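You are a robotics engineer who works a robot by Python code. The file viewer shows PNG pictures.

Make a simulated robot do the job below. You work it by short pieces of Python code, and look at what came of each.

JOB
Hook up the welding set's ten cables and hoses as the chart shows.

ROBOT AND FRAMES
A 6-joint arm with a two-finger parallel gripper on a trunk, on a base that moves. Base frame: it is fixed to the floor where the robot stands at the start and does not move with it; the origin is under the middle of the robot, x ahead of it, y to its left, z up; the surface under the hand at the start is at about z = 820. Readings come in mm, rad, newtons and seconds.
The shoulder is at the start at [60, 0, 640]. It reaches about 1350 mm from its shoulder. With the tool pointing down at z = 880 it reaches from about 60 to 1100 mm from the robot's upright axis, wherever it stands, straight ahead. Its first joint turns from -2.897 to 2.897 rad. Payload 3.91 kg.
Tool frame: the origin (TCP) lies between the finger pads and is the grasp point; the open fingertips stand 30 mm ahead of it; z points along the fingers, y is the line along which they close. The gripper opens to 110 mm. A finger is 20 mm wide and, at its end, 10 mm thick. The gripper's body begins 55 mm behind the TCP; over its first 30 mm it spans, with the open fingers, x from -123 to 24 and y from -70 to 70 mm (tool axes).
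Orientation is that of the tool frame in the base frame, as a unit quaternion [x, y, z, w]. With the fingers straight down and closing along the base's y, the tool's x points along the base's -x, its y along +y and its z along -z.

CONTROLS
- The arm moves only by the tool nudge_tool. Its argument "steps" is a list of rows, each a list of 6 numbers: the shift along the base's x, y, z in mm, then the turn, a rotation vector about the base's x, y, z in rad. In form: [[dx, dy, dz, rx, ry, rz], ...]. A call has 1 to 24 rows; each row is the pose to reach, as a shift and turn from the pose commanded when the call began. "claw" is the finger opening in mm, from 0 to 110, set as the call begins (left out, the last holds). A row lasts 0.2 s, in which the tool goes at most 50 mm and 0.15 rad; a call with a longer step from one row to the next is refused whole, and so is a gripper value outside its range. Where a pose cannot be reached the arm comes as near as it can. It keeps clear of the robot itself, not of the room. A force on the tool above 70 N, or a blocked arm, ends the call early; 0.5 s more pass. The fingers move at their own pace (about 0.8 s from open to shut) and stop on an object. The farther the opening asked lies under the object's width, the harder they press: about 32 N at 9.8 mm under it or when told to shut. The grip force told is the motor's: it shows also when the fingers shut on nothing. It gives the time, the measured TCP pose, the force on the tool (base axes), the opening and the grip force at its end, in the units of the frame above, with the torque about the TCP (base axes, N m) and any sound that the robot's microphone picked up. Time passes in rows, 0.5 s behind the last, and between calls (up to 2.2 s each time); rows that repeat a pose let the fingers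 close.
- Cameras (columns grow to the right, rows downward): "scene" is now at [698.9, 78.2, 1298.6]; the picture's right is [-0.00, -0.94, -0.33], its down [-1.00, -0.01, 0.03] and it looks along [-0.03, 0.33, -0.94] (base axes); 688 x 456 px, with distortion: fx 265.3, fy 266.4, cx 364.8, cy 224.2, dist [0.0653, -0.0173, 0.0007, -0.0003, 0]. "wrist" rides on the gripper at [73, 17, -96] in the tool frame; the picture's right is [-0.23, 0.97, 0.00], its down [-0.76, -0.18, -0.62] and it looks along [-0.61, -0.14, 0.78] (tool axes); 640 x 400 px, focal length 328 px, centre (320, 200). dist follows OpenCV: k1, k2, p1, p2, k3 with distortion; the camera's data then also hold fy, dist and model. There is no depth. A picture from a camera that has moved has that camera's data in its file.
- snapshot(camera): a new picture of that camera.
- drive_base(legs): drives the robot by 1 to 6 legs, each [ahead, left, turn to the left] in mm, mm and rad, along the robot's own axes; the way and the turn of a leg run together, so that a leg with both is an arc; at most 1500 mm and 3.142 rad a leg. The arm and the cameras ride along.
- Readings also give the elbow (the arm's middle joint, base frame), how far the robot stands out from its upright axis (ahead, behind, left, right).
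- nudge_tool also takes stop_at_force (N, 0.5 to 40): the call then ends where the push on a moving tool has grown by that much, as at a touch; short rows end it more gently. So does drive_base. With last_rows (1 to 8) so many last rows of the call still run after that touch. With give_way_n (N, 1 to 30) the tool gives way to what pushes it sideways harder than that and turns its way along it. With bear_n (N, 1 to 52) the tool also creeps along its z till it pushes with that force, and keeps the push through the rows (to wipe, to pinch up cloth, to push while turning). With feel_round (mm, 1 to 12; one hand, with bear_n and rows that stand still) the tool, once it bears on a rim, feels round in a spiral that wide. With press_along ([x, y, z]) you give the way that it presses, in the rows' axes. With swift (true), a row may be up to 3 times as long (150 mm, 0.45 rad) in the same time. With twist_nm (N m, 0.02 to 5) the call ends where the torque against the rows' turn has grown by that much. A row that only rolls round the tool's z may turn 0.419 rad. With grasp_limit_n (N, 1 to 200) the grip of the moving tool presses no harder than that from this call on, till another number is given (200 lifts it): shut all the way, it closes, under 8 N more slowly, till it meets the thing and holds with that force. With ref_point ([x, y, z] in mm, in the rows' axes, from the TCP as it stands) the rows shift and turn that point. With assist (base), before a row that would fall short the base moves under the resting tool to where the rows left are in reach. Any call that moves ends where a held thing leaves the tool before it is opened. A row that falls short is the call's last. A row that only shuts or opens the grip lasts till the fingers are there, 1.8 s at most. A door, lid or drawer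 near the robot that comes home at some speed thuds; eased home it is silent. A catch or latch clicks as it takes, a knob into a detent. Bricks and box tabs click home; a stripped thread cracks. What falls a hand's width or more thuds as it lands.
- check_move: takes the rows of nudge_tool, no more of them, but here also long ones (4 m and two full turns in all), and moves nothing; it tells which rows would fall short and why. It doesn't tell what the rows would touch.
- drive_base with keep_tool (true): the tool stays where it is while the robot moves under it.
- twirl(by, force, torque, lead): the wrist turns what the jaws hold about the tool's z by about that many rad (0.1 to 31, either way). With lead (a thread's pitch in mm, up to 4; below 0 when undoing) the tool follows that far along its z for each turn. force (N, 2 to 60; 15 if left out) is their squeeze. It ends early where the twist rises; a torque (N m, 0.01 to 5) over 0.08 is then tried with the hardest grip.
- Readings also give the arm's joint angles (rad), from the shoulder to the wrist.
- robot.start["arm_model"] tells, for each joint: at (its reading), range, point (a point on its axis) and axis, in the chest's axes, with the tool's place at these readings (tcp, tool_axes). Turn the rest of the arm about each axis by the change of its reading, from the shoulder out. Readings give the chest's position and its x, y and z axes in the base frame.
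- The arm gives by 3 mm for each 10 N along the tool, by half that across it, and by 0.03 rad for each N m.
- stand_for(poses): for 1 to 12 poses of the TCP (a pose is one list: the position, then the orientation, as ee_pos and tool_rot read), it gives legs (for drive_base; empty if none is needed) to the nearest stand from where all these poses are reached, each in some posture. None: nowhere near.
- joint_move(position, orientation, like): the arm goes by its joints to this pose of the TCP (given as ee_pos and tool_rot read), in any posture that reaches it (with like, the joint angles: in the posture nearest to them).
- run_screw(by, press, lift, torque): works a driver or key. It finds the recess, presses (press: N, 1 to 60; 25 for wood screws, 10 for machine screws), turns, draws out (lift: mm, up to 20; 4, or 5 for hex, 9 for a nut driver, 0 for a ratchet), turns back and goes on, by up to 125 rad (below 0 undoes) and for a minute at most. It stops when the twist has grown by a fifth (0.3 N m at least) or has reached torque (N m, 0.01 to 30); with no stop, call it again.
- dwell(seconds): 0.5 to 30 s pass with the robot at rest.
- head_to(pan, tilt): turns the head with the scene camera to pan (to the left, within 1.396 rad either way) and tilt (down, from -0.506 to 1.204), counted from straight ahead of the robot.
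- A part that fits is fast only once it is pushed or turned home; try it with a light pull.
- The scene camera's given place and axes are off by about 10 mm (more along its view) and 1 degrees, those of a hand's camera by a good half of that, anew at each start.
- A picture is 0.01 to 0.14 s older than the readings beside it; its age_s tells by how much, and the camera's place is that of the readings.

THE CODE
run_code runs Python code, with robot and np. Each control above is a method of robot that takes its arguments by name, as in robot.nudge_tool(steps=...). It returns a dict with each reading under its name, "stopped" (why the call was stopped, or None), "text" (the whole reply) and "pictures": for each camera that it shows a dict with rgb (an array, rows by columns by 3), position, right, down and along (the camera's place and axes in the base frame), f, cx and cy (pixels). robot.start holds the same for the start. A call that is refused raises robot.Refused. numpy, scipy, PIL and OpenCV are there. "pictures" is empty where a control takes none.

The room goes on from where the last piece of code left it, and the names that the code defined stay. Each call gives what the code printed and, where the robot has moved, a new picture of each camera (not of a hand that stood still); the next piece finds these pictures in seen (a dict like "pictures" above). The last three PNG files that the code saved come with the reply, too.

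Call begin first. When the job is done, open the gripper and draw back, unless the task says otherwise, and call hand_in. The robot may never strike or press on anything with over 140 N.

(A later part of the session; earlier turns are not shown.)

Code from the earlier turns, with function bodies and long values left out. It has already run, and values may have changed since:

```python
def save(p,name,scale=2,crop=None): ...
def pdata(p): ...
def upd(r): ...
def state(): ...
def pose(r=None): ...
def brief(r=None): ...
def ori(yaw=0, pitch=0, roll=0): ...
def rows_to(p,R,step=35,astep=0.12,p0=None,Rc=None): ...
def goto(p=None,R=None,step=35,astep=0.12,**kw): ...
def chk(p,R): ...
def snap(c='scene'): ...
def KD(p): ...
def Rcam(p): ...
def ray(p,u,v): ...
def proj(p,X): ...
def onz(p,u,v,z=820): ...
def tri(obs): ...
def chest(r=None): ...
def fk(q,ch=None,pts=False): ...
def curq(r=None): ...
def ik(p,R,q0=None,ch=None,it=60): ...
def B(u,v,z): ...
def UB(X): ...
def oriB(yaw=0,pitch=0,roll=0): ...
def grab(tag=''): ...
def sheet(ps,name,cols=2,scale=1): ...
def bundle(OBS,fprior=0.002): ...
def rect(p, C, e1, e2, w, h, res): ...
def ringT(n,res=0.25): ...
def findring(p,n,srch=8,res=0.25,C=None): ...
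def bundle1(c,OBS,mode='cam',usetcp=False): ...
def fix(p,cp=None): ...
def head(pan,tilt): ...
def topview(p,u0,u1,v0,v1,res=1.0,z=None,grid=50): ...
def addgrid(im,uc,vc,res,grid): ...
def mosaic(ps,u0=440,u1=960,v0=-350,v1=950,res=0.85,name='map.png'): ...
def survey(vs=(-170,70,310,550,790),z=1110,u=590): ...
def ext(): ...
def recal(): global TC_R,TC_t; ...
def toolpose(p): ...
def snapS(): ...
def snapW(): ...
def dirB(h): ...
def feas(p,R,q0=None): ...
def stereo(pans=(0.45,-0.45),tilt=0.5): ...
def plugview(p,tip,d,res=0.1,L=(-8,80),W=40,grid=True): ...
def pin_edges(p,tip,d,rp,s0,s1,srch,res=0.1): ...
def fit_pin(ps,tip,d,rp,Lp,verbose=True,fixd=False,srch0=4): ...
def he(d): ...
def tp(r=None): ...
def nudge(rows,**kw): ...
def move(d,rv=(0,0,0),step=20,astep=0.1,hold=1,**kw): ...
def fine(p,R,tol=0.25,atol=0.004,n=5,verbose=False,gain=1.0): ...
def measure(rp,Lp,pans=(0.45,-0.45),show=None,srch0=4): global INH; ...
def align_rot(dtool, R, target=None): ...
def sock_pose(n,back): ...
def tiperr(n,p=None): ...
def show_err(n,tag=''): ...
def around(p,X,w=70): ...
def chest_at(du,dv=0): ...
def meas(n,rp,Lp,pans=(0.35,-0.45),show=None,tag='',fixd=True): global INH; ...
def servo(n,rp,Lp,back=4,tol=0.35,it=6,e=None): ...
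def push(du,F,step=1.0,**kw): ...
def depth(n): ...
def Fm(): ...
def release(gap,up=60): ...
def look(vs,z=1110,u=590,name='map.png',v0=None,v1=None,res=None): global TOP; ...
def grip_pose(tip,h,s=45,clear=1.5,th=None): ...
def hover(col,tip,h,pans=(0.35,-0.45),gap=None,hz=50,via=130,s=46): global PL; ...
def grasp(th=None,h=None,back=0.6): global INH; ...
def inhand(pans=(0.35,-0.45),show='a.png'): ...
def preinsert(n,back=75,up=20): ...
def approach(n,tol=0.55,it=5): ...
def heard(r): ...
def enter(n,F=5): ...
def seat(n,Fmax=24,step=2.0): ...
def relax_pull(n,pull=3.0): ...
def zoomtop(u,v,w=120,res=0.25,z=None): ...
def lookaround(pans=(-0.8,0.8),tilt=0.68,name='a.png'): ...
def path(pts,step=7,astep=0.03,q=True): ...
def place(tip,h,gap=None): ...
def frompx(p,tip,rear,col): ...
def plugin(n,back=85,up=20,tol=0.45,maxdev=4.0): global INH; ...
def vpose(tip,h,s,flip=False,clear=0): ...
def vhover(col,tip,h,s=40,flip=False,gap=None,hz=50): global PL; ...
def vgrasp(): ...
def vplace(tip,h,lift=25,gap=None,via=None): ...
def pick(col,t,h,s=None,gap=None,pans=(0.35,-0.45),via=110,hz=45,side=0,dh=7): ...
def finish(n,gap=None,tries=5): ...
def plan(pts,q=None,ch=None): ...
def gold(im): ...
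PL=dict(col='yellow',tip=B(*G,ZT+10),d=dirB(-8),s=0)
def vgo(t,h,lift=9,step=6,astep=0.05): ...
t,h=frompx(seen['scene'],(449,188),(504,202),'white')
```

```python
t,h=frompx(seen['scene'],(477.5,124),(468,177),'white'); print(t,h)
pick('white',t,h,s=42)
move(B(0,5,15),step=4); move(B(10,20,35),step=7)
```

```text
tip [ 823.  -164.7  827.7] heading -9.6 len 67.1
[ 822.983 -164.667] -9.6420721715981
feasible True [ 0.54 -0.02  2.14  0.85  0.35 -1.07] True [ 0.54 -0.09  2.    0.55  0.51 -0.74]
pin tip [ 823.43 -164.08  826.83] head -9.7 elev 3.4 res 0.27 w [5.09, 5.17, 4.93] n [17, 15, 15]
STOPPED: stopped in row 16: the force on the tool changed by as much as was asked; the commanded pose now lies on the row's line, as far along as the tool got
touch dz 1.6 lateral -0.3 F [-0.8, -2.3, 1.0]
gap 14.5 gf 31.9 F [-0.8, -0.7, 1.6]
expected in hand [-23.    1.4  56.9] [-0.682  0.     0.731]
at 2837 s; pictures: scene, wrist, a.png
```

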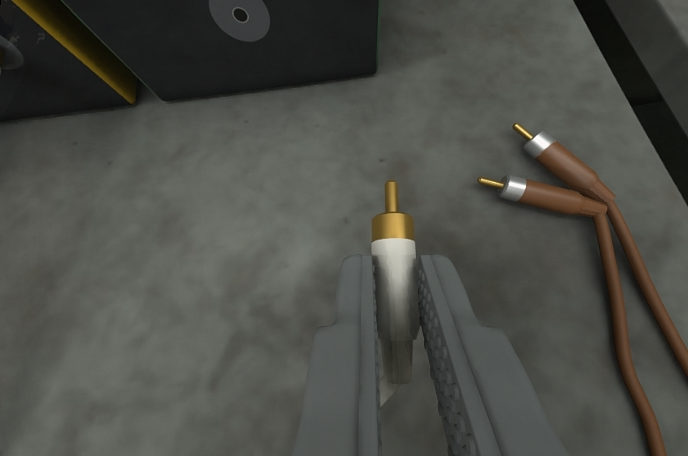

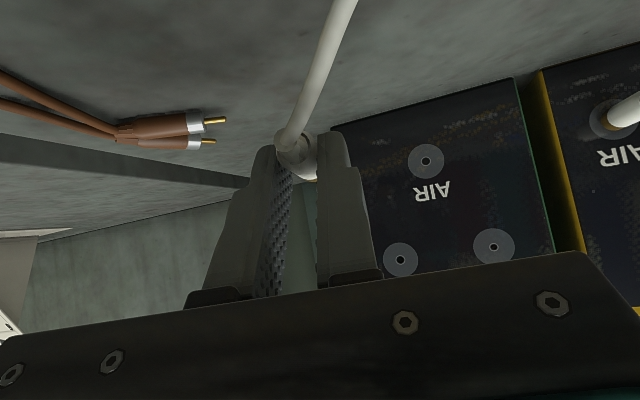

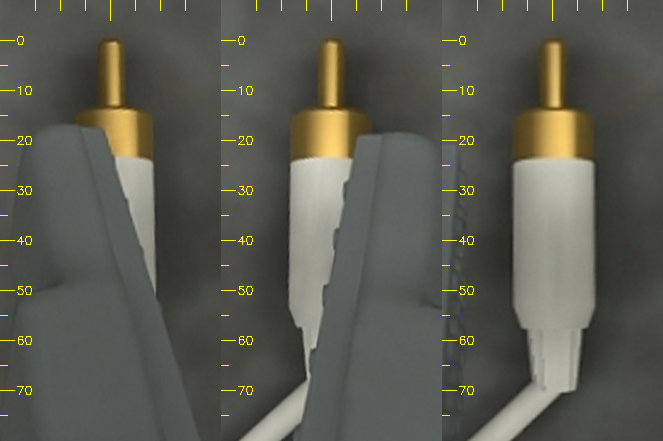

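```python
ok=plugin('sAIR',back=60,up=15,tol=0.6,maxdev=5); print(ok)
```

```text
feasible True [ 0.41 -0.01  2.04  0.74  0.44 -0.98]
pos [827.7, 44.7, 905.0] rot [-0.075, 0.913, 0.032, 0.399] F [0.6, -0.2, -1.1] M [0.01, 0.05, -0.02] gap 14.5 gf 32.1 stop None q [0.417, -0.023, 0.0, 2.025, 0.719, 0.457, -0.953] {}
pin tip [881.64 -85.28 883.82] head -0.1 elev 0.2 res 0.03 w [5.2, 5.19, 5.06] n [14, 15, 15]
in hand [-22.75   0.73  56.87] [-0.682 -0.002  0.731]
dir dev 0.1
 sAIR tip-sock [-12.9    0.41   0.23] ang 0.5 0.1 inhand [-23.4   0.2  56.9] F [-1.1  0.5 -0.1]
 sAIR tip-sock [-6.62  0.32  0.39] ang 0.5 0.1 inhand [-22.9   0.3  56.6] F [ 0.1 -0.3 -0.9]
 sAIR tip-sock [-3.8   0.04 -0.69] ang 0.5 0.1 inhand [-23.    0.2  56.6] F [ 0.2  0.6 -0.7]
 sAIR tip-sock [-4.14 -0.04 -0.29] ang 0.5 0.1 inhand [-22.9   0.2  56.6] F [ 0.1  0.4 -0.9]
STOPPED: stopped in row 13: the force on the tool changed by as much as was asked; the commanded pose now lies on the row's line, as far along as the tool got
enter: depth [6.  0.  0.1] F [ 1.8 -1.   0.3] []
seat 5.9/0N 7.9/3N 8.8/6N 9.8/10N 11.1/14N 14.4/10N['heard: snap'] 14.9/17N lat [0.  0.1] F [-16.7   1.5  -0.3]
pull [ 3.3 -0.9 -1.5] depth before/after 14.9 14.9
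done 16 sAIR
True
at 2885 s; pictures: scene, wrist, a.png
```

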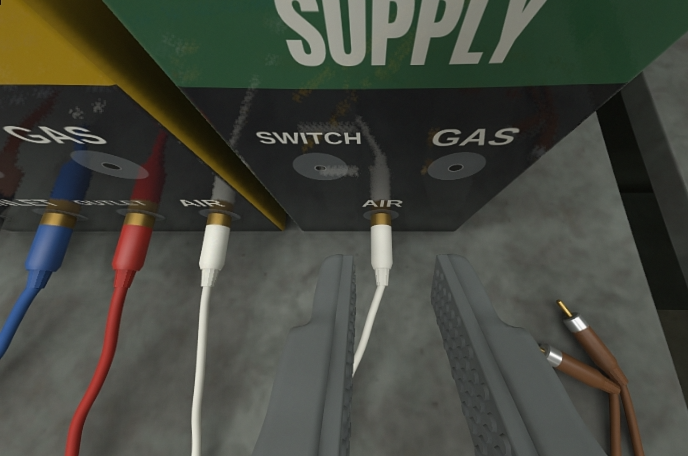

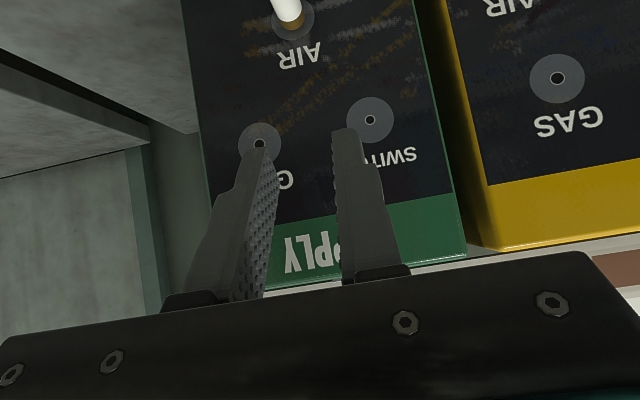

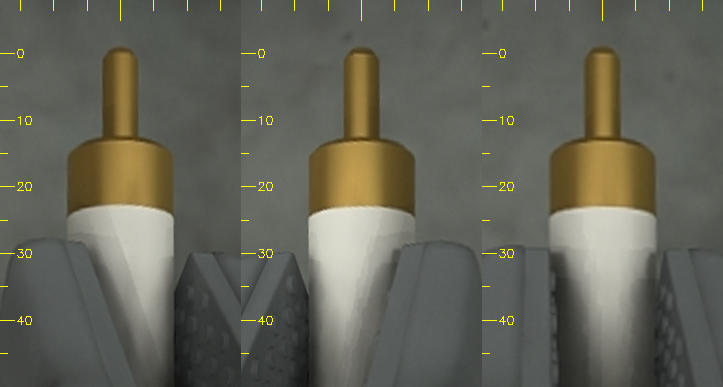

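```python
look([-100],z=1130,u=600,v0=-330,v1=280)
```

```text
at 2890 s; pictures: scene, wrist, map.png
```

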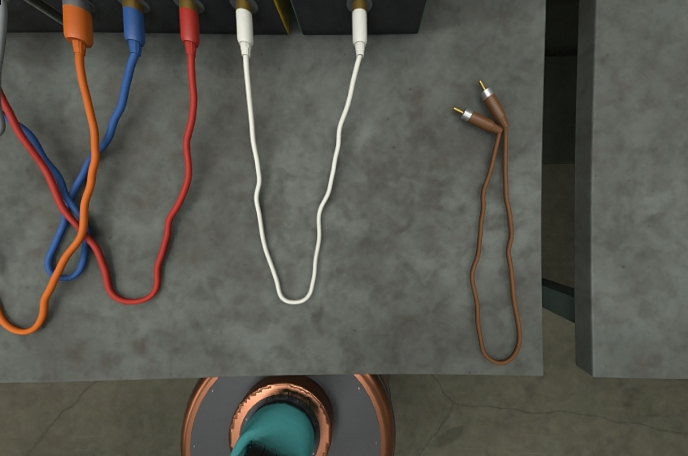

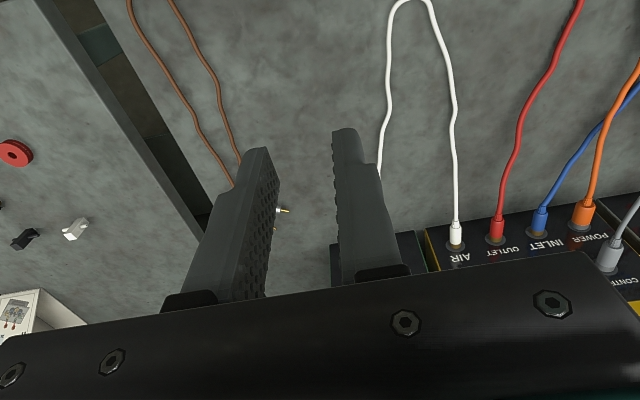

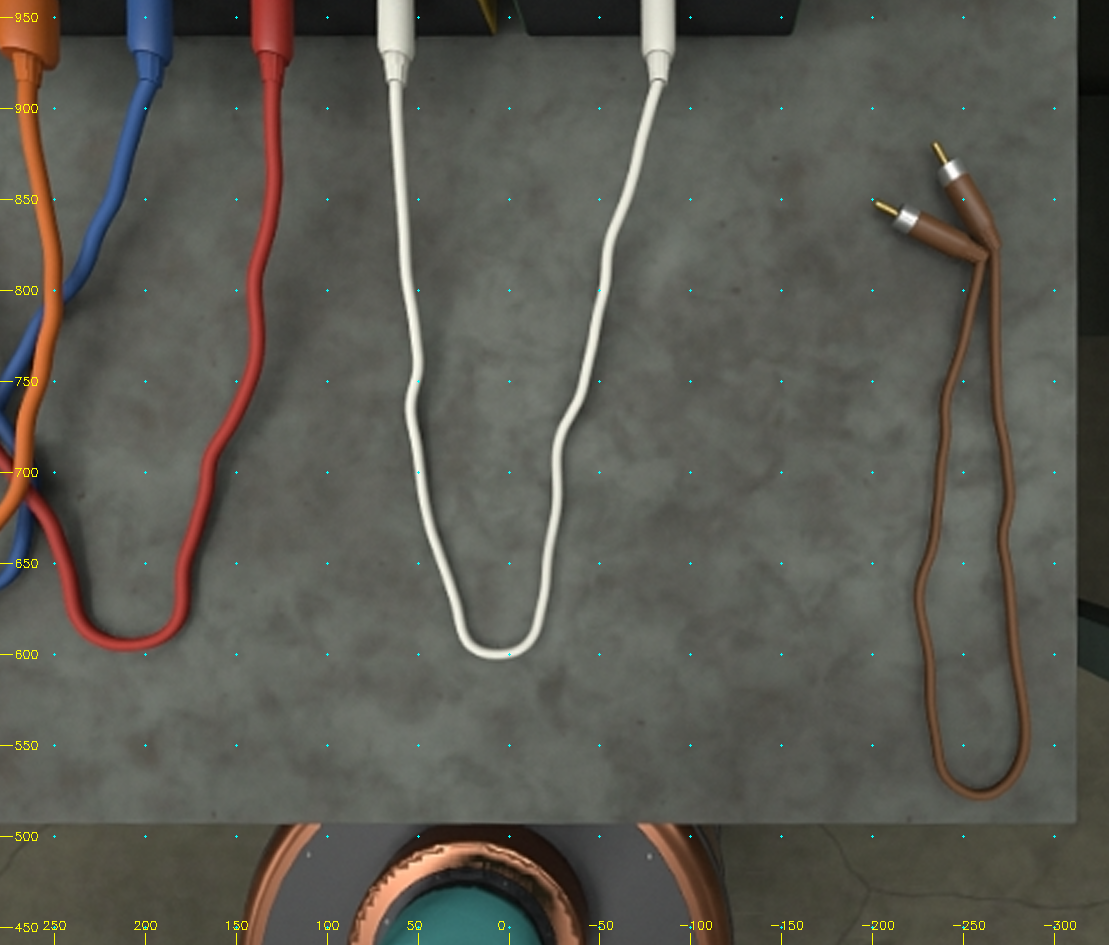

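```python
vhover('cable',(752,-244),-13,s=0,flip=False,gap=14,hz=35)
```

```text
(True, array([ 0.579,  0.214,  1.73 , -0.001,  1.198, -0.344]))
at 2896 s; pictures: scene, wrist, a.png
```

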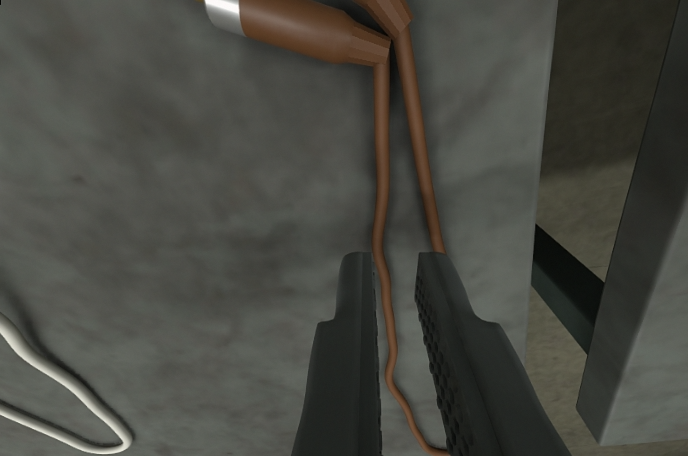

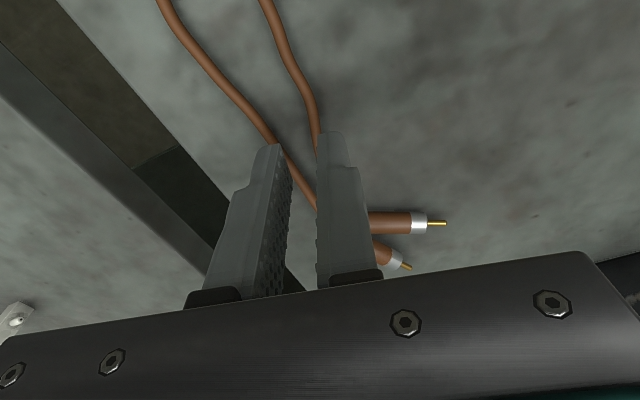

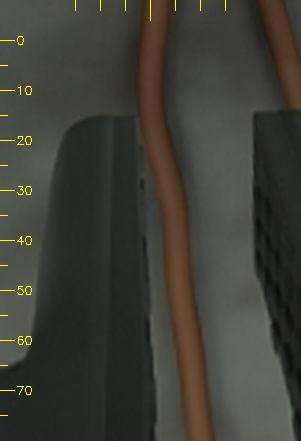

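```python
nudge([[0]*6]*3,claw=11)
vgrasp(); move([0,0,3],step=3)
vgo((745,-180),5,lift=4)
head(0,-0.1); a=snapS(); head(0,0.5); save(a['rgb'],'a.png',1)
```

```text
STOPPED: stopped in row 16: the force on the tool changed by as much as was asked; the commanded pose now lies on the row's line, as far along as the tool got
touch dz 1.1
gap 4.6
(745, -180) 5 [ 0.4 -0.2 -1.7] 4.6 None
at 2909 s; pictures: scene, wrist, a.png
```

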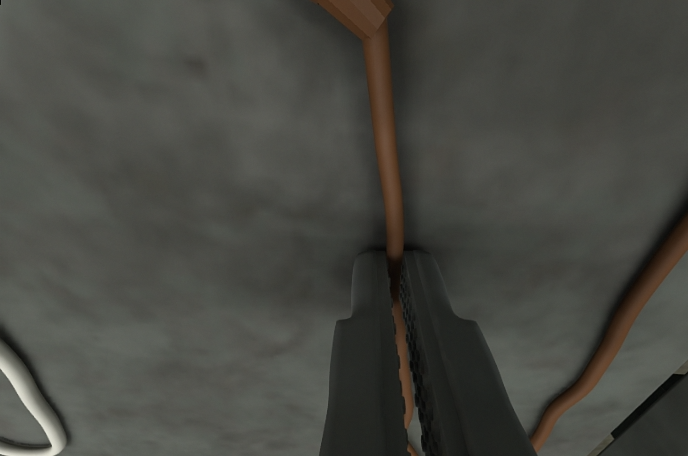

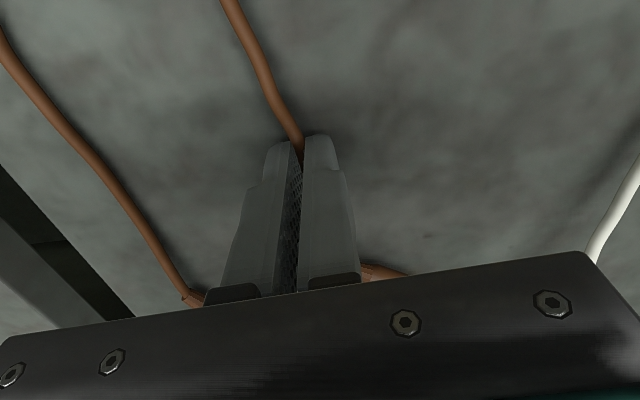

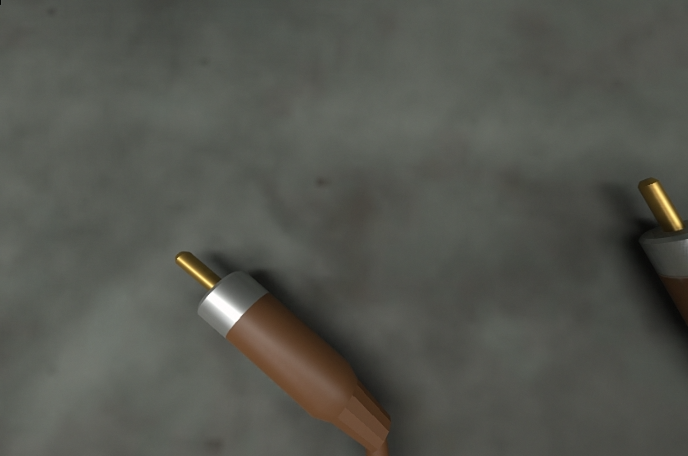

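```python
vplace((745,-180),5,lift=0.5,gap=14)
look([-100],z=1130,u=600,v0=-330,v1=280)
```

```text
STOPPED: stopped in row 2: the force on the tool changed by as much as was asked; the commanded pose now lies on the row's line, as far along as the tool got
place dz 2.0
at 2920 s; pictures: scene, wrist, map.png
```

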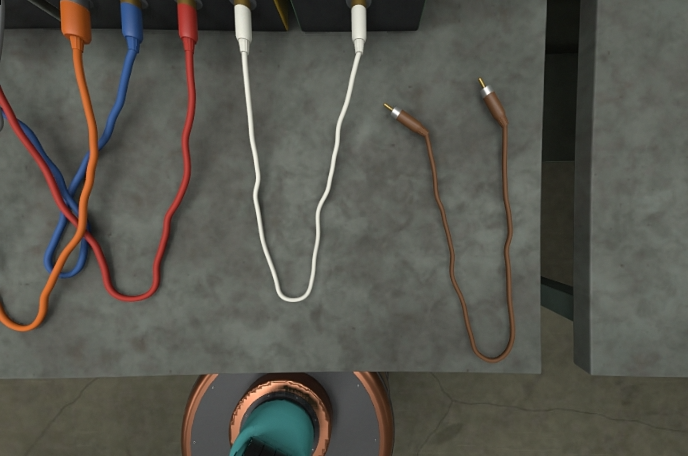

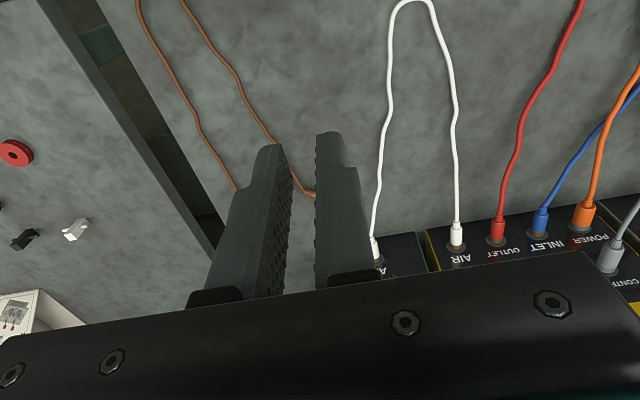

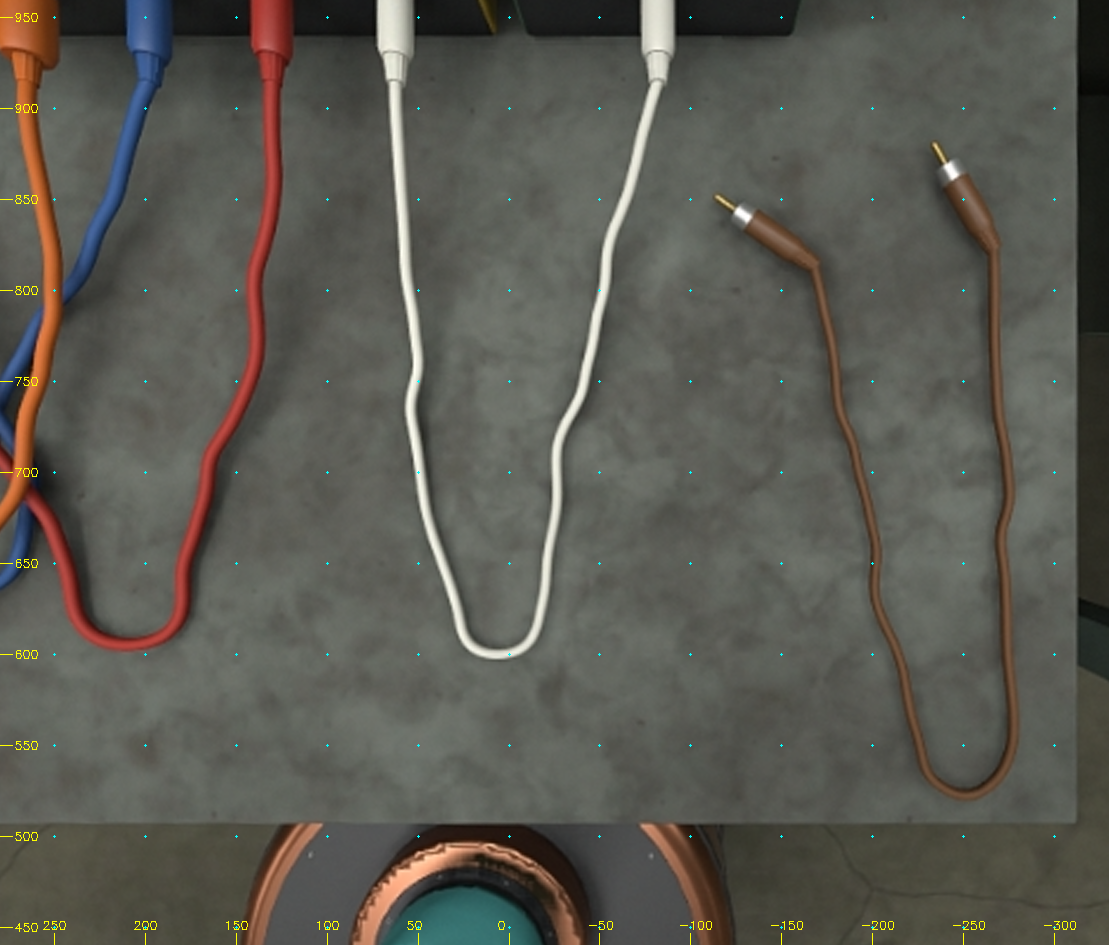

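```python
t,h=frompx(seen['scene'],(385,104),(429,134),'brown'); print(t,h)
goto(B(720,-150,1050),oriB(30,30))
pick('brown',t,h,s=40)
move(B(0,0,15),step=4); move(B(0,0,55),step=7)
```

```text
tip [ 851.2 -115.2  825.5] heading 55.9 len 68.2
[ 851.186 -115.216] 55.916130218631196
feasible True [ 0.64  0.26  1.79  0.87  1.27 -1.96] True [ 0.64  0.21  1.65  0.83  1.4  -1.81]
pin tip [ 851.74 -113.32  825.83] head 55.2 elev 1.5 res 0.08 w [3.66, 3.65, 3.43] n [14, 14, 15]
STOPPED: stopped in row 15: the force on the tool changed by as much as was asked; the commanded pose now lies on the row's line, as far along as the tool got
touch dz 2.1 lateral -0.1 F [0.1, 0.1, -0.2]
gap 12.2 gf 31.8 F [-1.0, 0.9, 2.8]
expected in hand [-21.4   1.4  55.9] [-0.682  0.     0.731]
at 2939 s; pictures: scene, wrist, a.png
```

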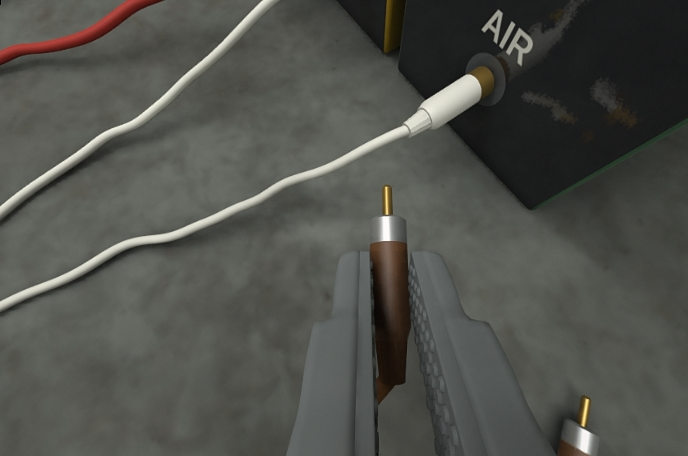

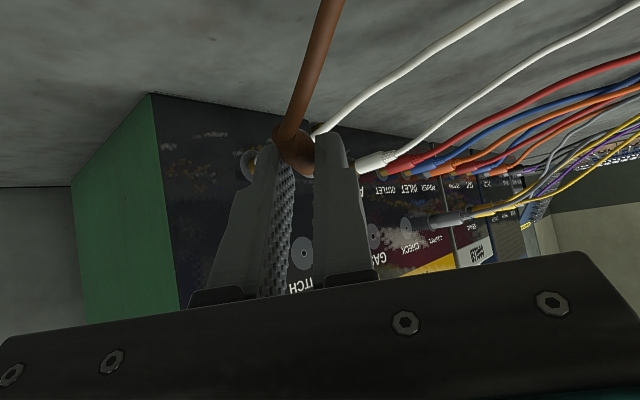

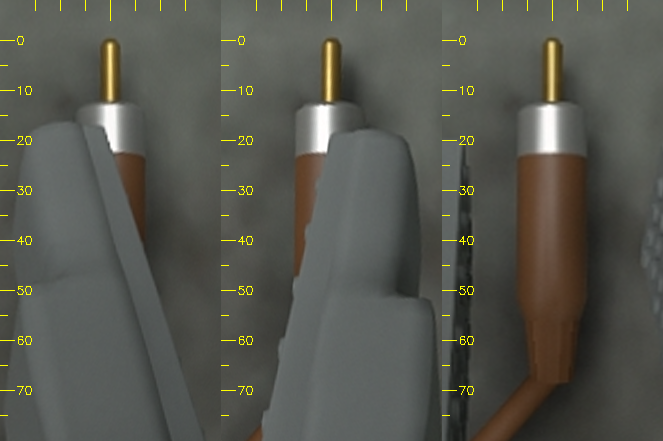

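```python
path([(810,-130,1000,35,47),(815,-20,1060,15,47),(815,90,1050,0,47)])
ps=lookaround([-0.9,0],0.5) if False else None
head(-0.8,0.7); a=snapS(); head(0,0.5); save(a['rgb'],'a.png',1)
```

```text
(810, -130, 1000, 35, 47) F [-0.3 -0.2 -0.6] gap 12.2 []
(815, -20, 1060, 15, 47) F [-0.1 -0.4 -0.4] gap 12.2 []
(815, 90, 1050, 0, 47) F [ 0.7 -0.2 -0.4] gap 12.2 []
at 2955 s; pictures: scene, wrist, a.png
```

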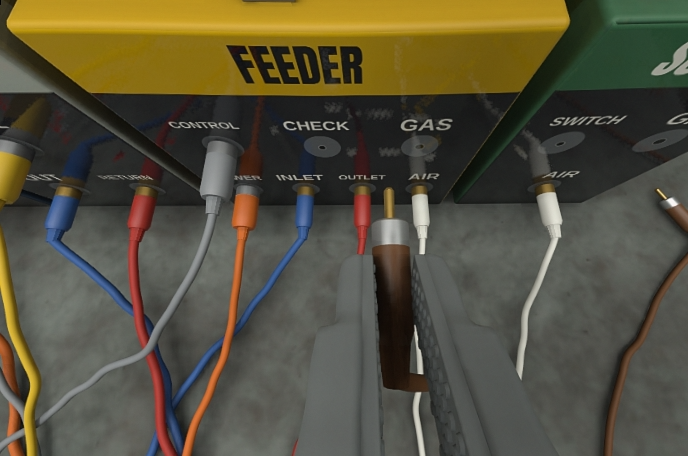

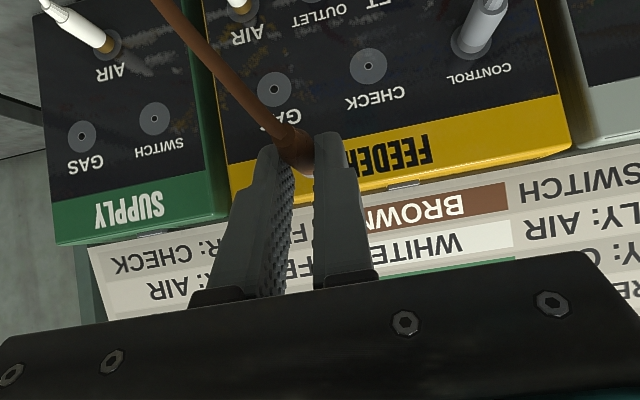

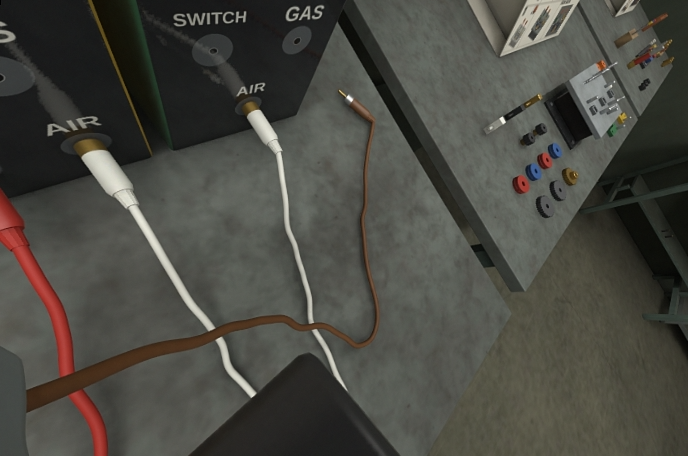

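```python
ok=plugin('CHECK',back=65,up=15,tol=0.5,maxdev=5); print(ok)
```

```text
feasible True [ 0.01 -0.13  2.02  0.    0.43 -0.01]
pos [791.3, 256.7, 980.9] rot [-0.072, 0.914, 0.031, 0.399] F [-0.1, -0.2, -0.6] M [-0.03, 0.0, -0.03] gap 12.2 gf 31.5 stop None q [0.012, -0.14, 0.0, 1.998, 0.003, 0.459, -0.007] {}
pin tip [875.31 130.86 958.97] head -0.0 elev 1.0 res 0.16 w [3.7, 3.6, 3.69] n [12, 12, 12]
in hand [-20.7    0.29  54.96] [-0.695 -0.     0.719]
dir dev 1.0
 CHECK tip-sock [-13.34   0.84  -0.55] ang -0.0 -0.1 inhand [-20.8   0.3  55.2] F [-0.6  0.2  0.7]
 CHECK tip-sock [-3.58  0.34 -0.29] ang -0.0 -0.1 inhand [-20.6   0.3  54.7] F [ 0.7 -0.6  0. ]
STOPPED: stopped in row 12: the force on the tool changed by as much as was asked; the commanded pose now lies on the row's line, as far along as the tool got
enter: depth [5.1 0.2 0.4] F [ 2.1 -0.2 -1.9] []
seat 5.9/4N 7.0/4N 8.1/8N 9.4/12N 11.8/10N 13.6/10N['heard: snap'] 13.8/17N lat [0.1 0.3] F [-17.2  -1.9   1.8]
pull [ 3.2 -2.5  4.4] depth before/after 13.8 13.8
done 17 CHECK
True
at 2995 s; pictures: scene, wrist, a.png
```

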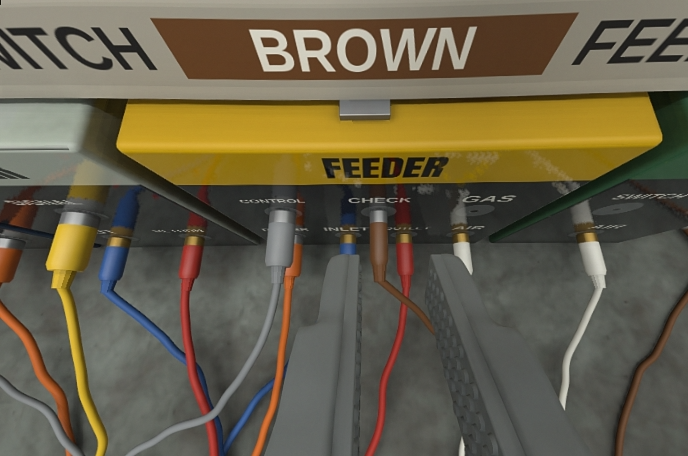

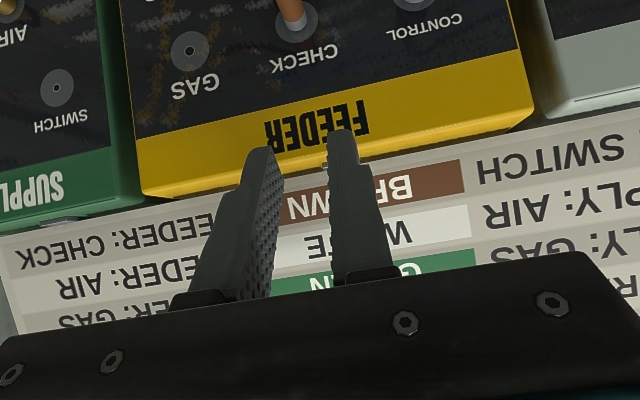

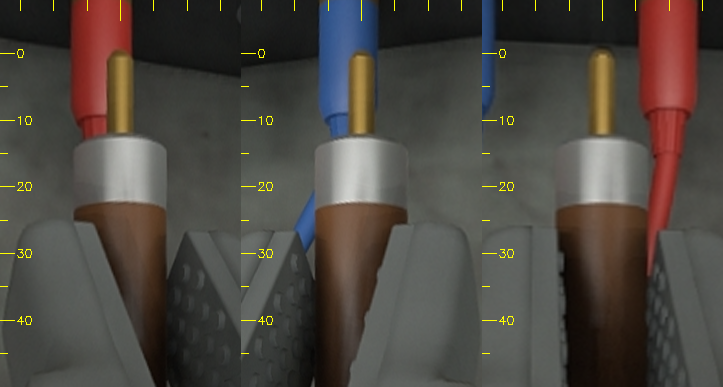

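```python
move(B(-70,0,30))
look([-100],z=1130,u=600,v0=-330,v1=280)
```

```text
at 3001 s; pictures: scene, wrist, map.png
```

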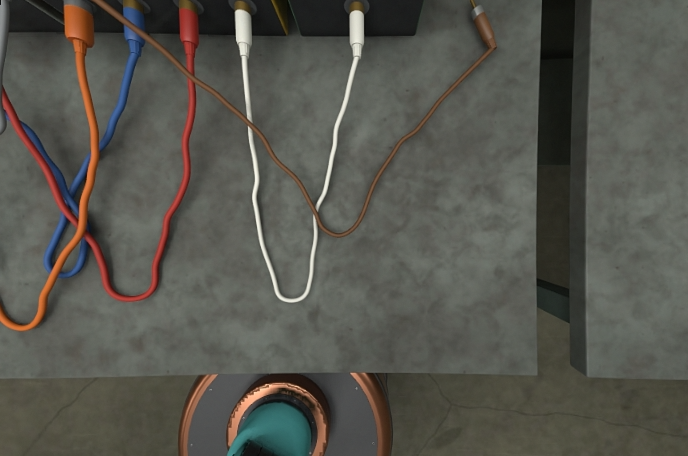

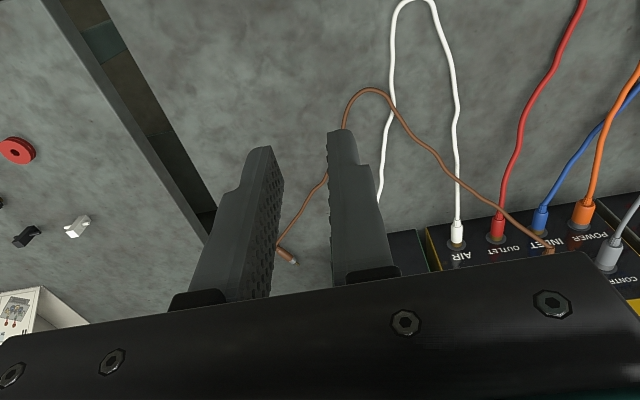

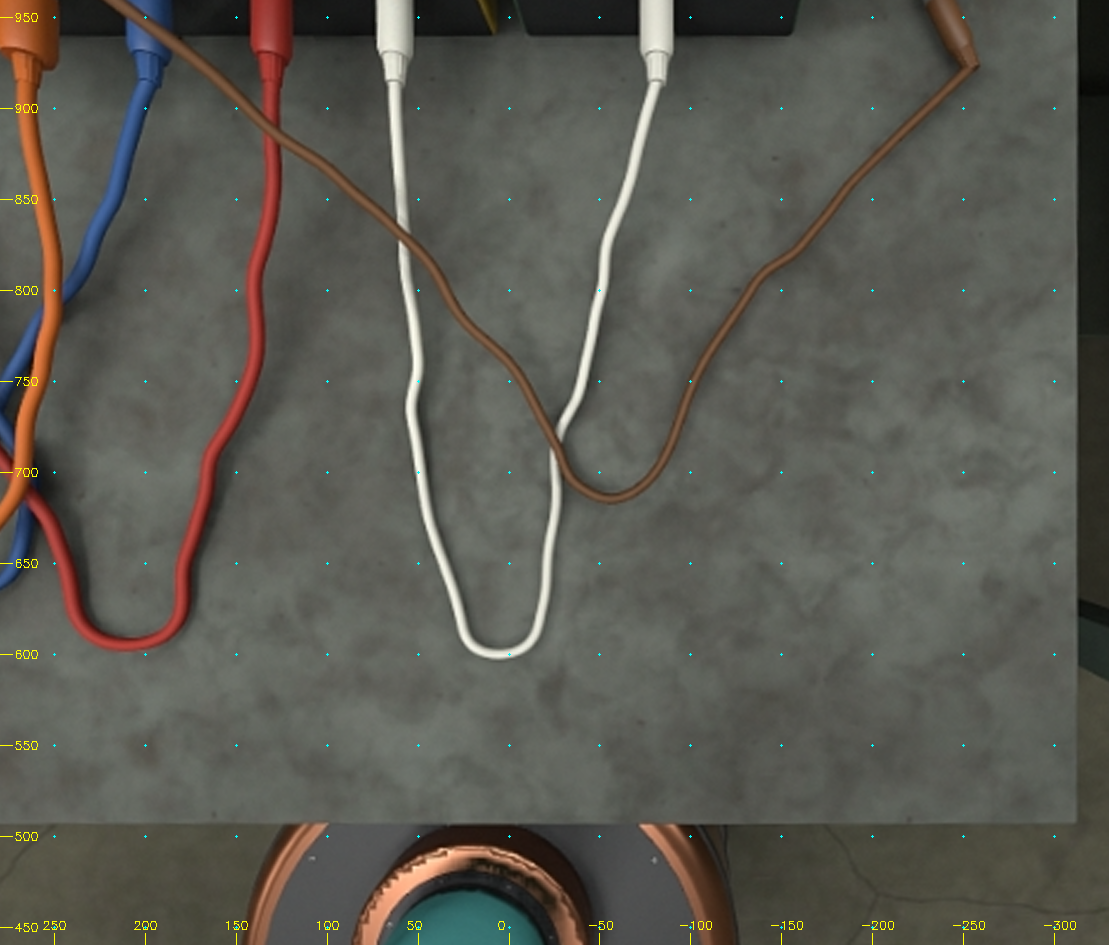

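```python
goto(B(760,-250,1080),oriB(0,20)); head(0,0.0)
```

```text
at 3003 s; pictures: scene, wrist
```

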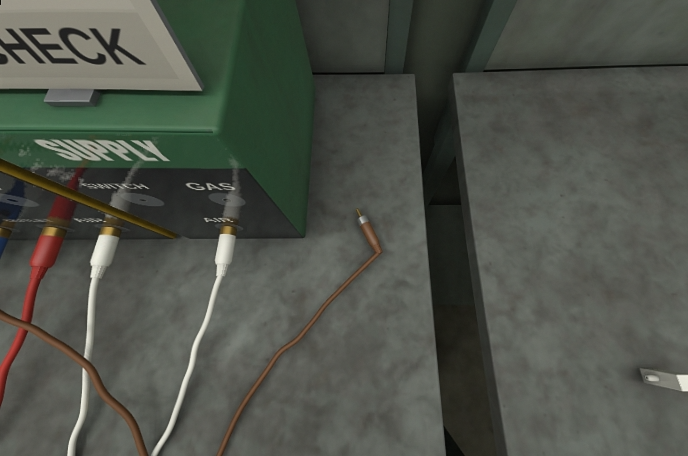

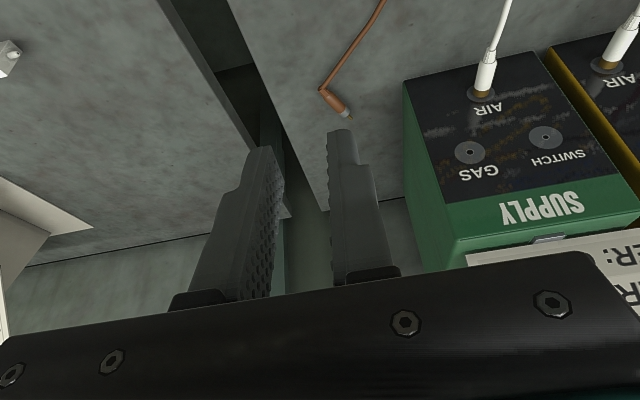

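```python
t,h=frompx(seen['scene'],(358,209),(380,252),'brown'); print(t,h)
pick('brown',t,h,s=40,via=90,pans=(0.25,-0.45))
move(B(-3,0,15),step=4); move(B(-60,0,45),step=7); print(UB(pose()[0]))
```

```text
tip [ 980.9 -226.9  825.5] heading 25.8 len 65.3
[ 980.937 -226.927] 25.776182699887045
feasible True [ 0.63  0.37  1.64  0.94  0.92 -1.58] True [ 0.63  0.33  1.53  0.85  1.01 -1.44]
pin tip [ 981.54 -224.87  825.89] head 25.9 elev 1.2 res 0.03 w [3.58, 3.74, 3.8] n [14, 14, 14]
STOPPED: stopped in row 16: the force on the tool changed by as much as was asked; the commanded pose now lies on the row's line, as far along as the tool got
touch dz 1.8 lateral -0.2 F [0.2, -0.9, -0.5]
gap 12.7 gf 32.5 F [0.8, 0.5, 3.1]
expected in hand [-20.9   1.4  55.7] [-0.682  0.     0.731]
[ 870.773 -249.031  909.3  ]
at 3021 s; pictures: scene, wrist, a.png
```

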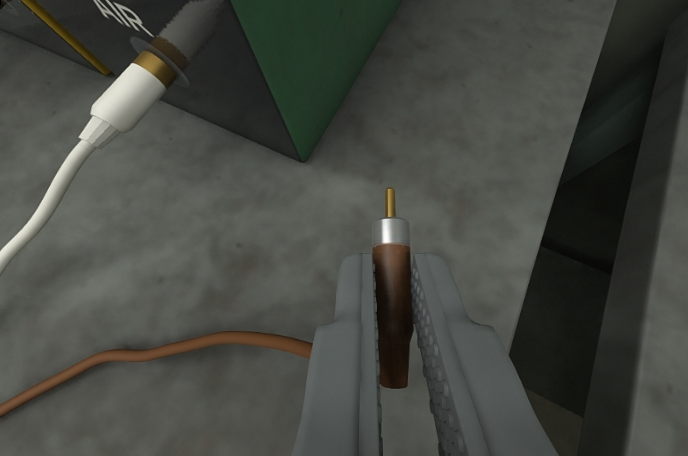

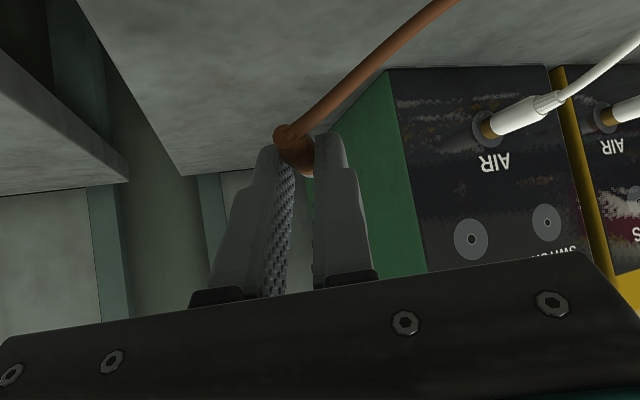

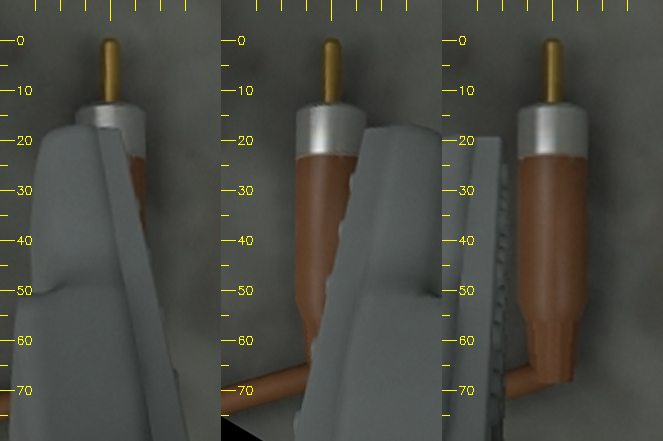

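```python
path([(820,-220,980,5,47),(810,-100,995,0,47)])
ok=plugin('SWITCH',back=65,up=15,tol=0.5,maxdev=5); print(ok)
```

```text
(820, -220, 980, 5, 47) F [0.2 0.2 0.1] gap 12.7 []
(810, -100, 995, 0, 47) F [ 1.   0.4 -0.2] gap 12.7 []
feasible True [ 0.35 -0.07  1.97  0.52  0.52 -0.7 ]
pos [818.8, 78.3, 982.7] rot [-0.073, 0.914, 0.032, 0.397] F [-0.8, -0.5, -0.9] M [0.0, 0.02, 0.0] gap 12.7 gf 32.2 stop None q [0.358, -0.086, 0.0, 1.943, 0.503, 0.55, -0.682] {}
pin tip [875.39 -49.57 959.62] head -0.4 elev 0.1 res 0.02 w [3.65, 3.79, 3.72] n [12, 12, 12]
in hand [-20.05   0.06  55.22] [-0.684 -0.01   0.73 ]
dir dev 0.6
 SWITCH tip-sock [-12.87   0.75   0.4 ] ang -0.2 0.0 inhand [-20.4   0.1  55.3] F [-0.1  0.2 -0.3]
 SWITCH tip-sock [-4.77 -0.71  0.02] ang -0.2 0.0 inhand [-20.2   0.1  55.1] F [ 0.3 -0.9  0.4]
 SWITCH tip-sock [-4.85 -0.23 -0.51] ang -0.2 0.0 inhand [-20.2   0.2  55.1] F [ 0.9 -0.8 -0.6]
 SWITCH tip-sock [-4.71  0.1  -0.17] ang -0.2 0.0 inhand [-20.1   0.1  55.3] F [-0.3 -0.7  0.3]
STOPPED: stopped in row 14: the force on the tool changed by as much as was asked; the commanded pose now lies on the row's line, as far along as the tool got
enter: depth [5.4 0.  0.1] F [ 1.8 -2.2  1.3] []
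seat 5.4/3N 7.2/3N 8.3/8N 9.3/11N 9.7/13N 13.1/10N['heard: snap'] 13.8/17N lat [0.  0.1] F [-16.8  -1.8  -2.2]
pull [ 3.5 -0.5  1.9] depth before/after 13.8 13.8
done 18 SWITCH
True
at 3078 s; pictures: scene, wrist, a.png
```

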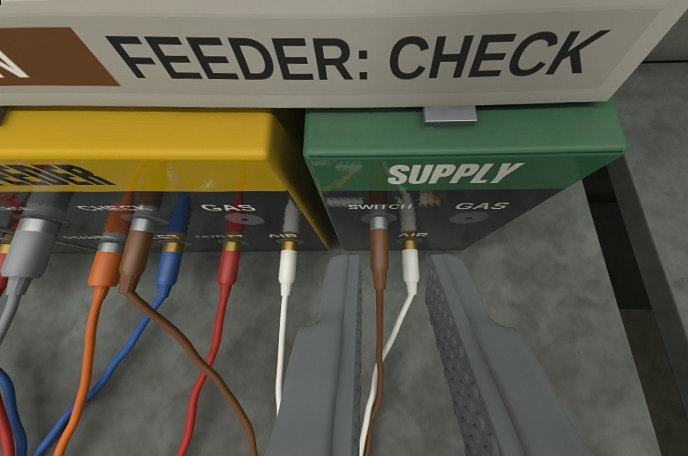

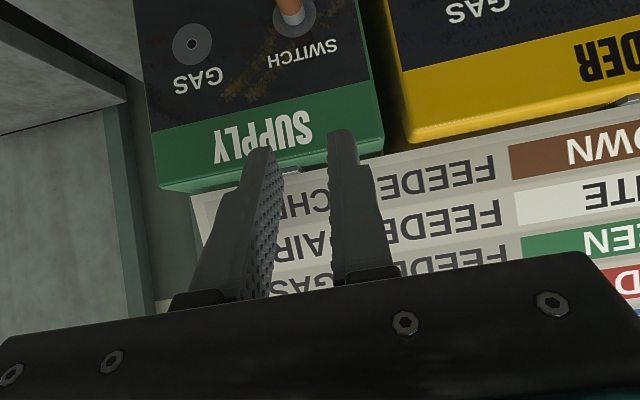

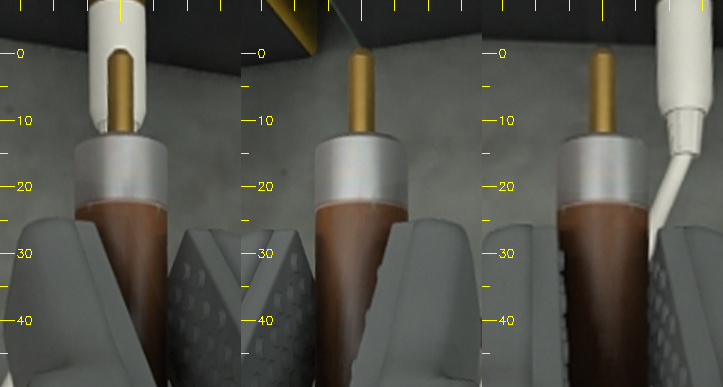

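```python
move(B(-70,0,30))
look([-50,300,620],z=1130,u=600,v0=-330,v1=900)
```

```text
at 3090 s; pictures: scene, wrist, map.png
```

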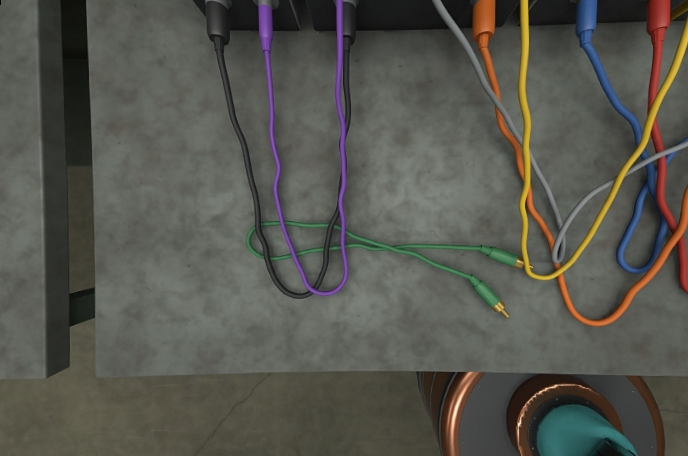

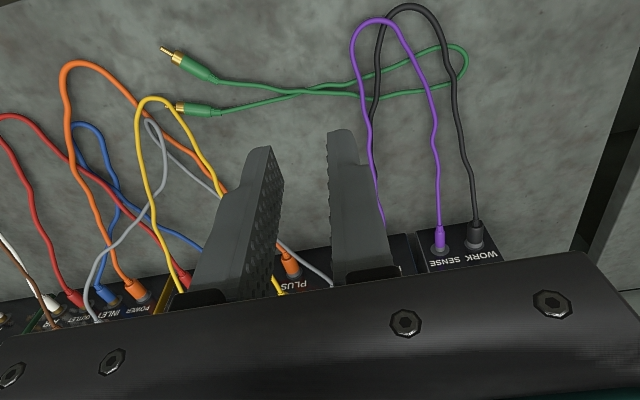

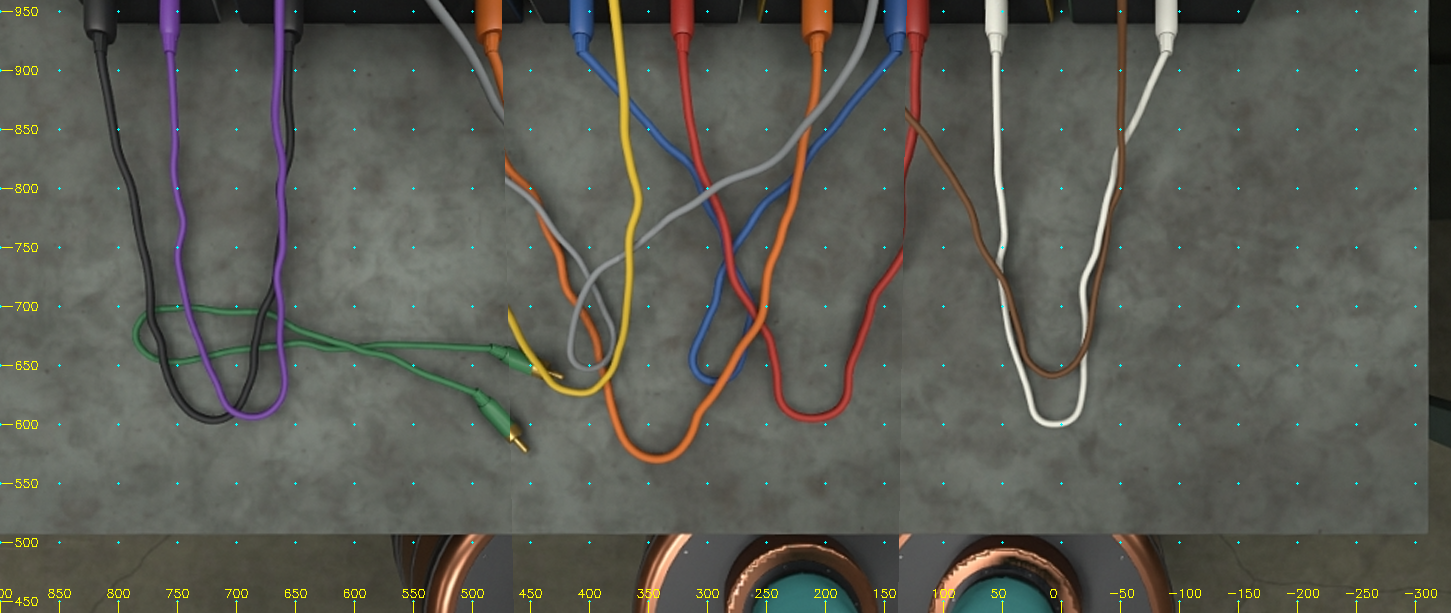

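```python
print(feas(*vpose((665,598),-97,0,False)))
goto(B(660,590,1050),oriB(-50,0))
vhover('cable',(665,598),-97,s=0,flip=False,gap=24,hz=40)
topview(snapS(),600,730,520,700,0.25,'b.png') if False else None
```

```text
(True, array([-0.742,  0.185,  1.762,  0.001,  1.193,  2.443]))
(True, array([-0.742,  0.185,  1.763,  0.001,  1.192,  2.443]))
at 3098 s; pictures: scene, wrist, a.png
```

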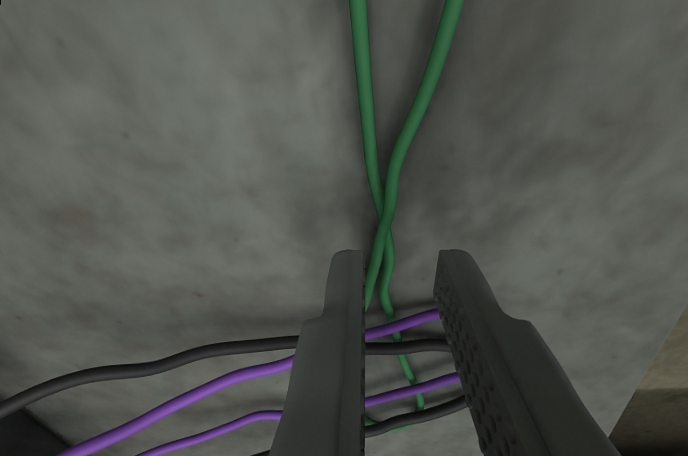

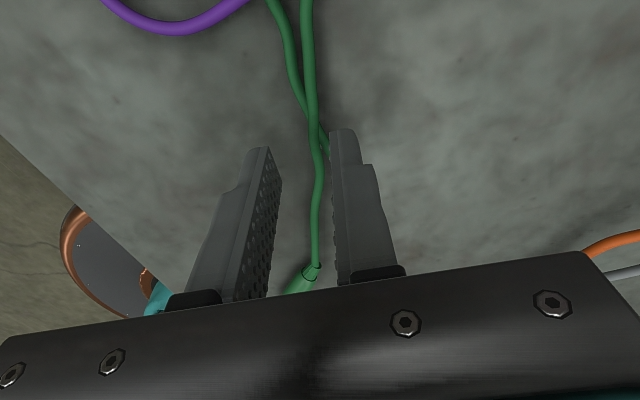

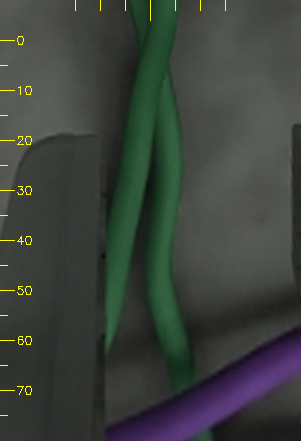

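```python
vgrasp()
move([0,0,10],step=3)
vgo((665,580),-97,lift=55)
head(0,-0.1); a=snapS(); head(0,0.5); save(a['rgb'],'a.png',1)
```

```text
STOPPED: stopped in row 15: the force on the tool changed by as much as was asked; the commanded pose now lies on the row's line, as far along as the tool got
touch dz 1.4
gap 4.6
(665, 580) -97 [ 0.5 -0.3 -0.6] 4.5 None
at 3111 s; pictures: scene, wrist, a.png
```

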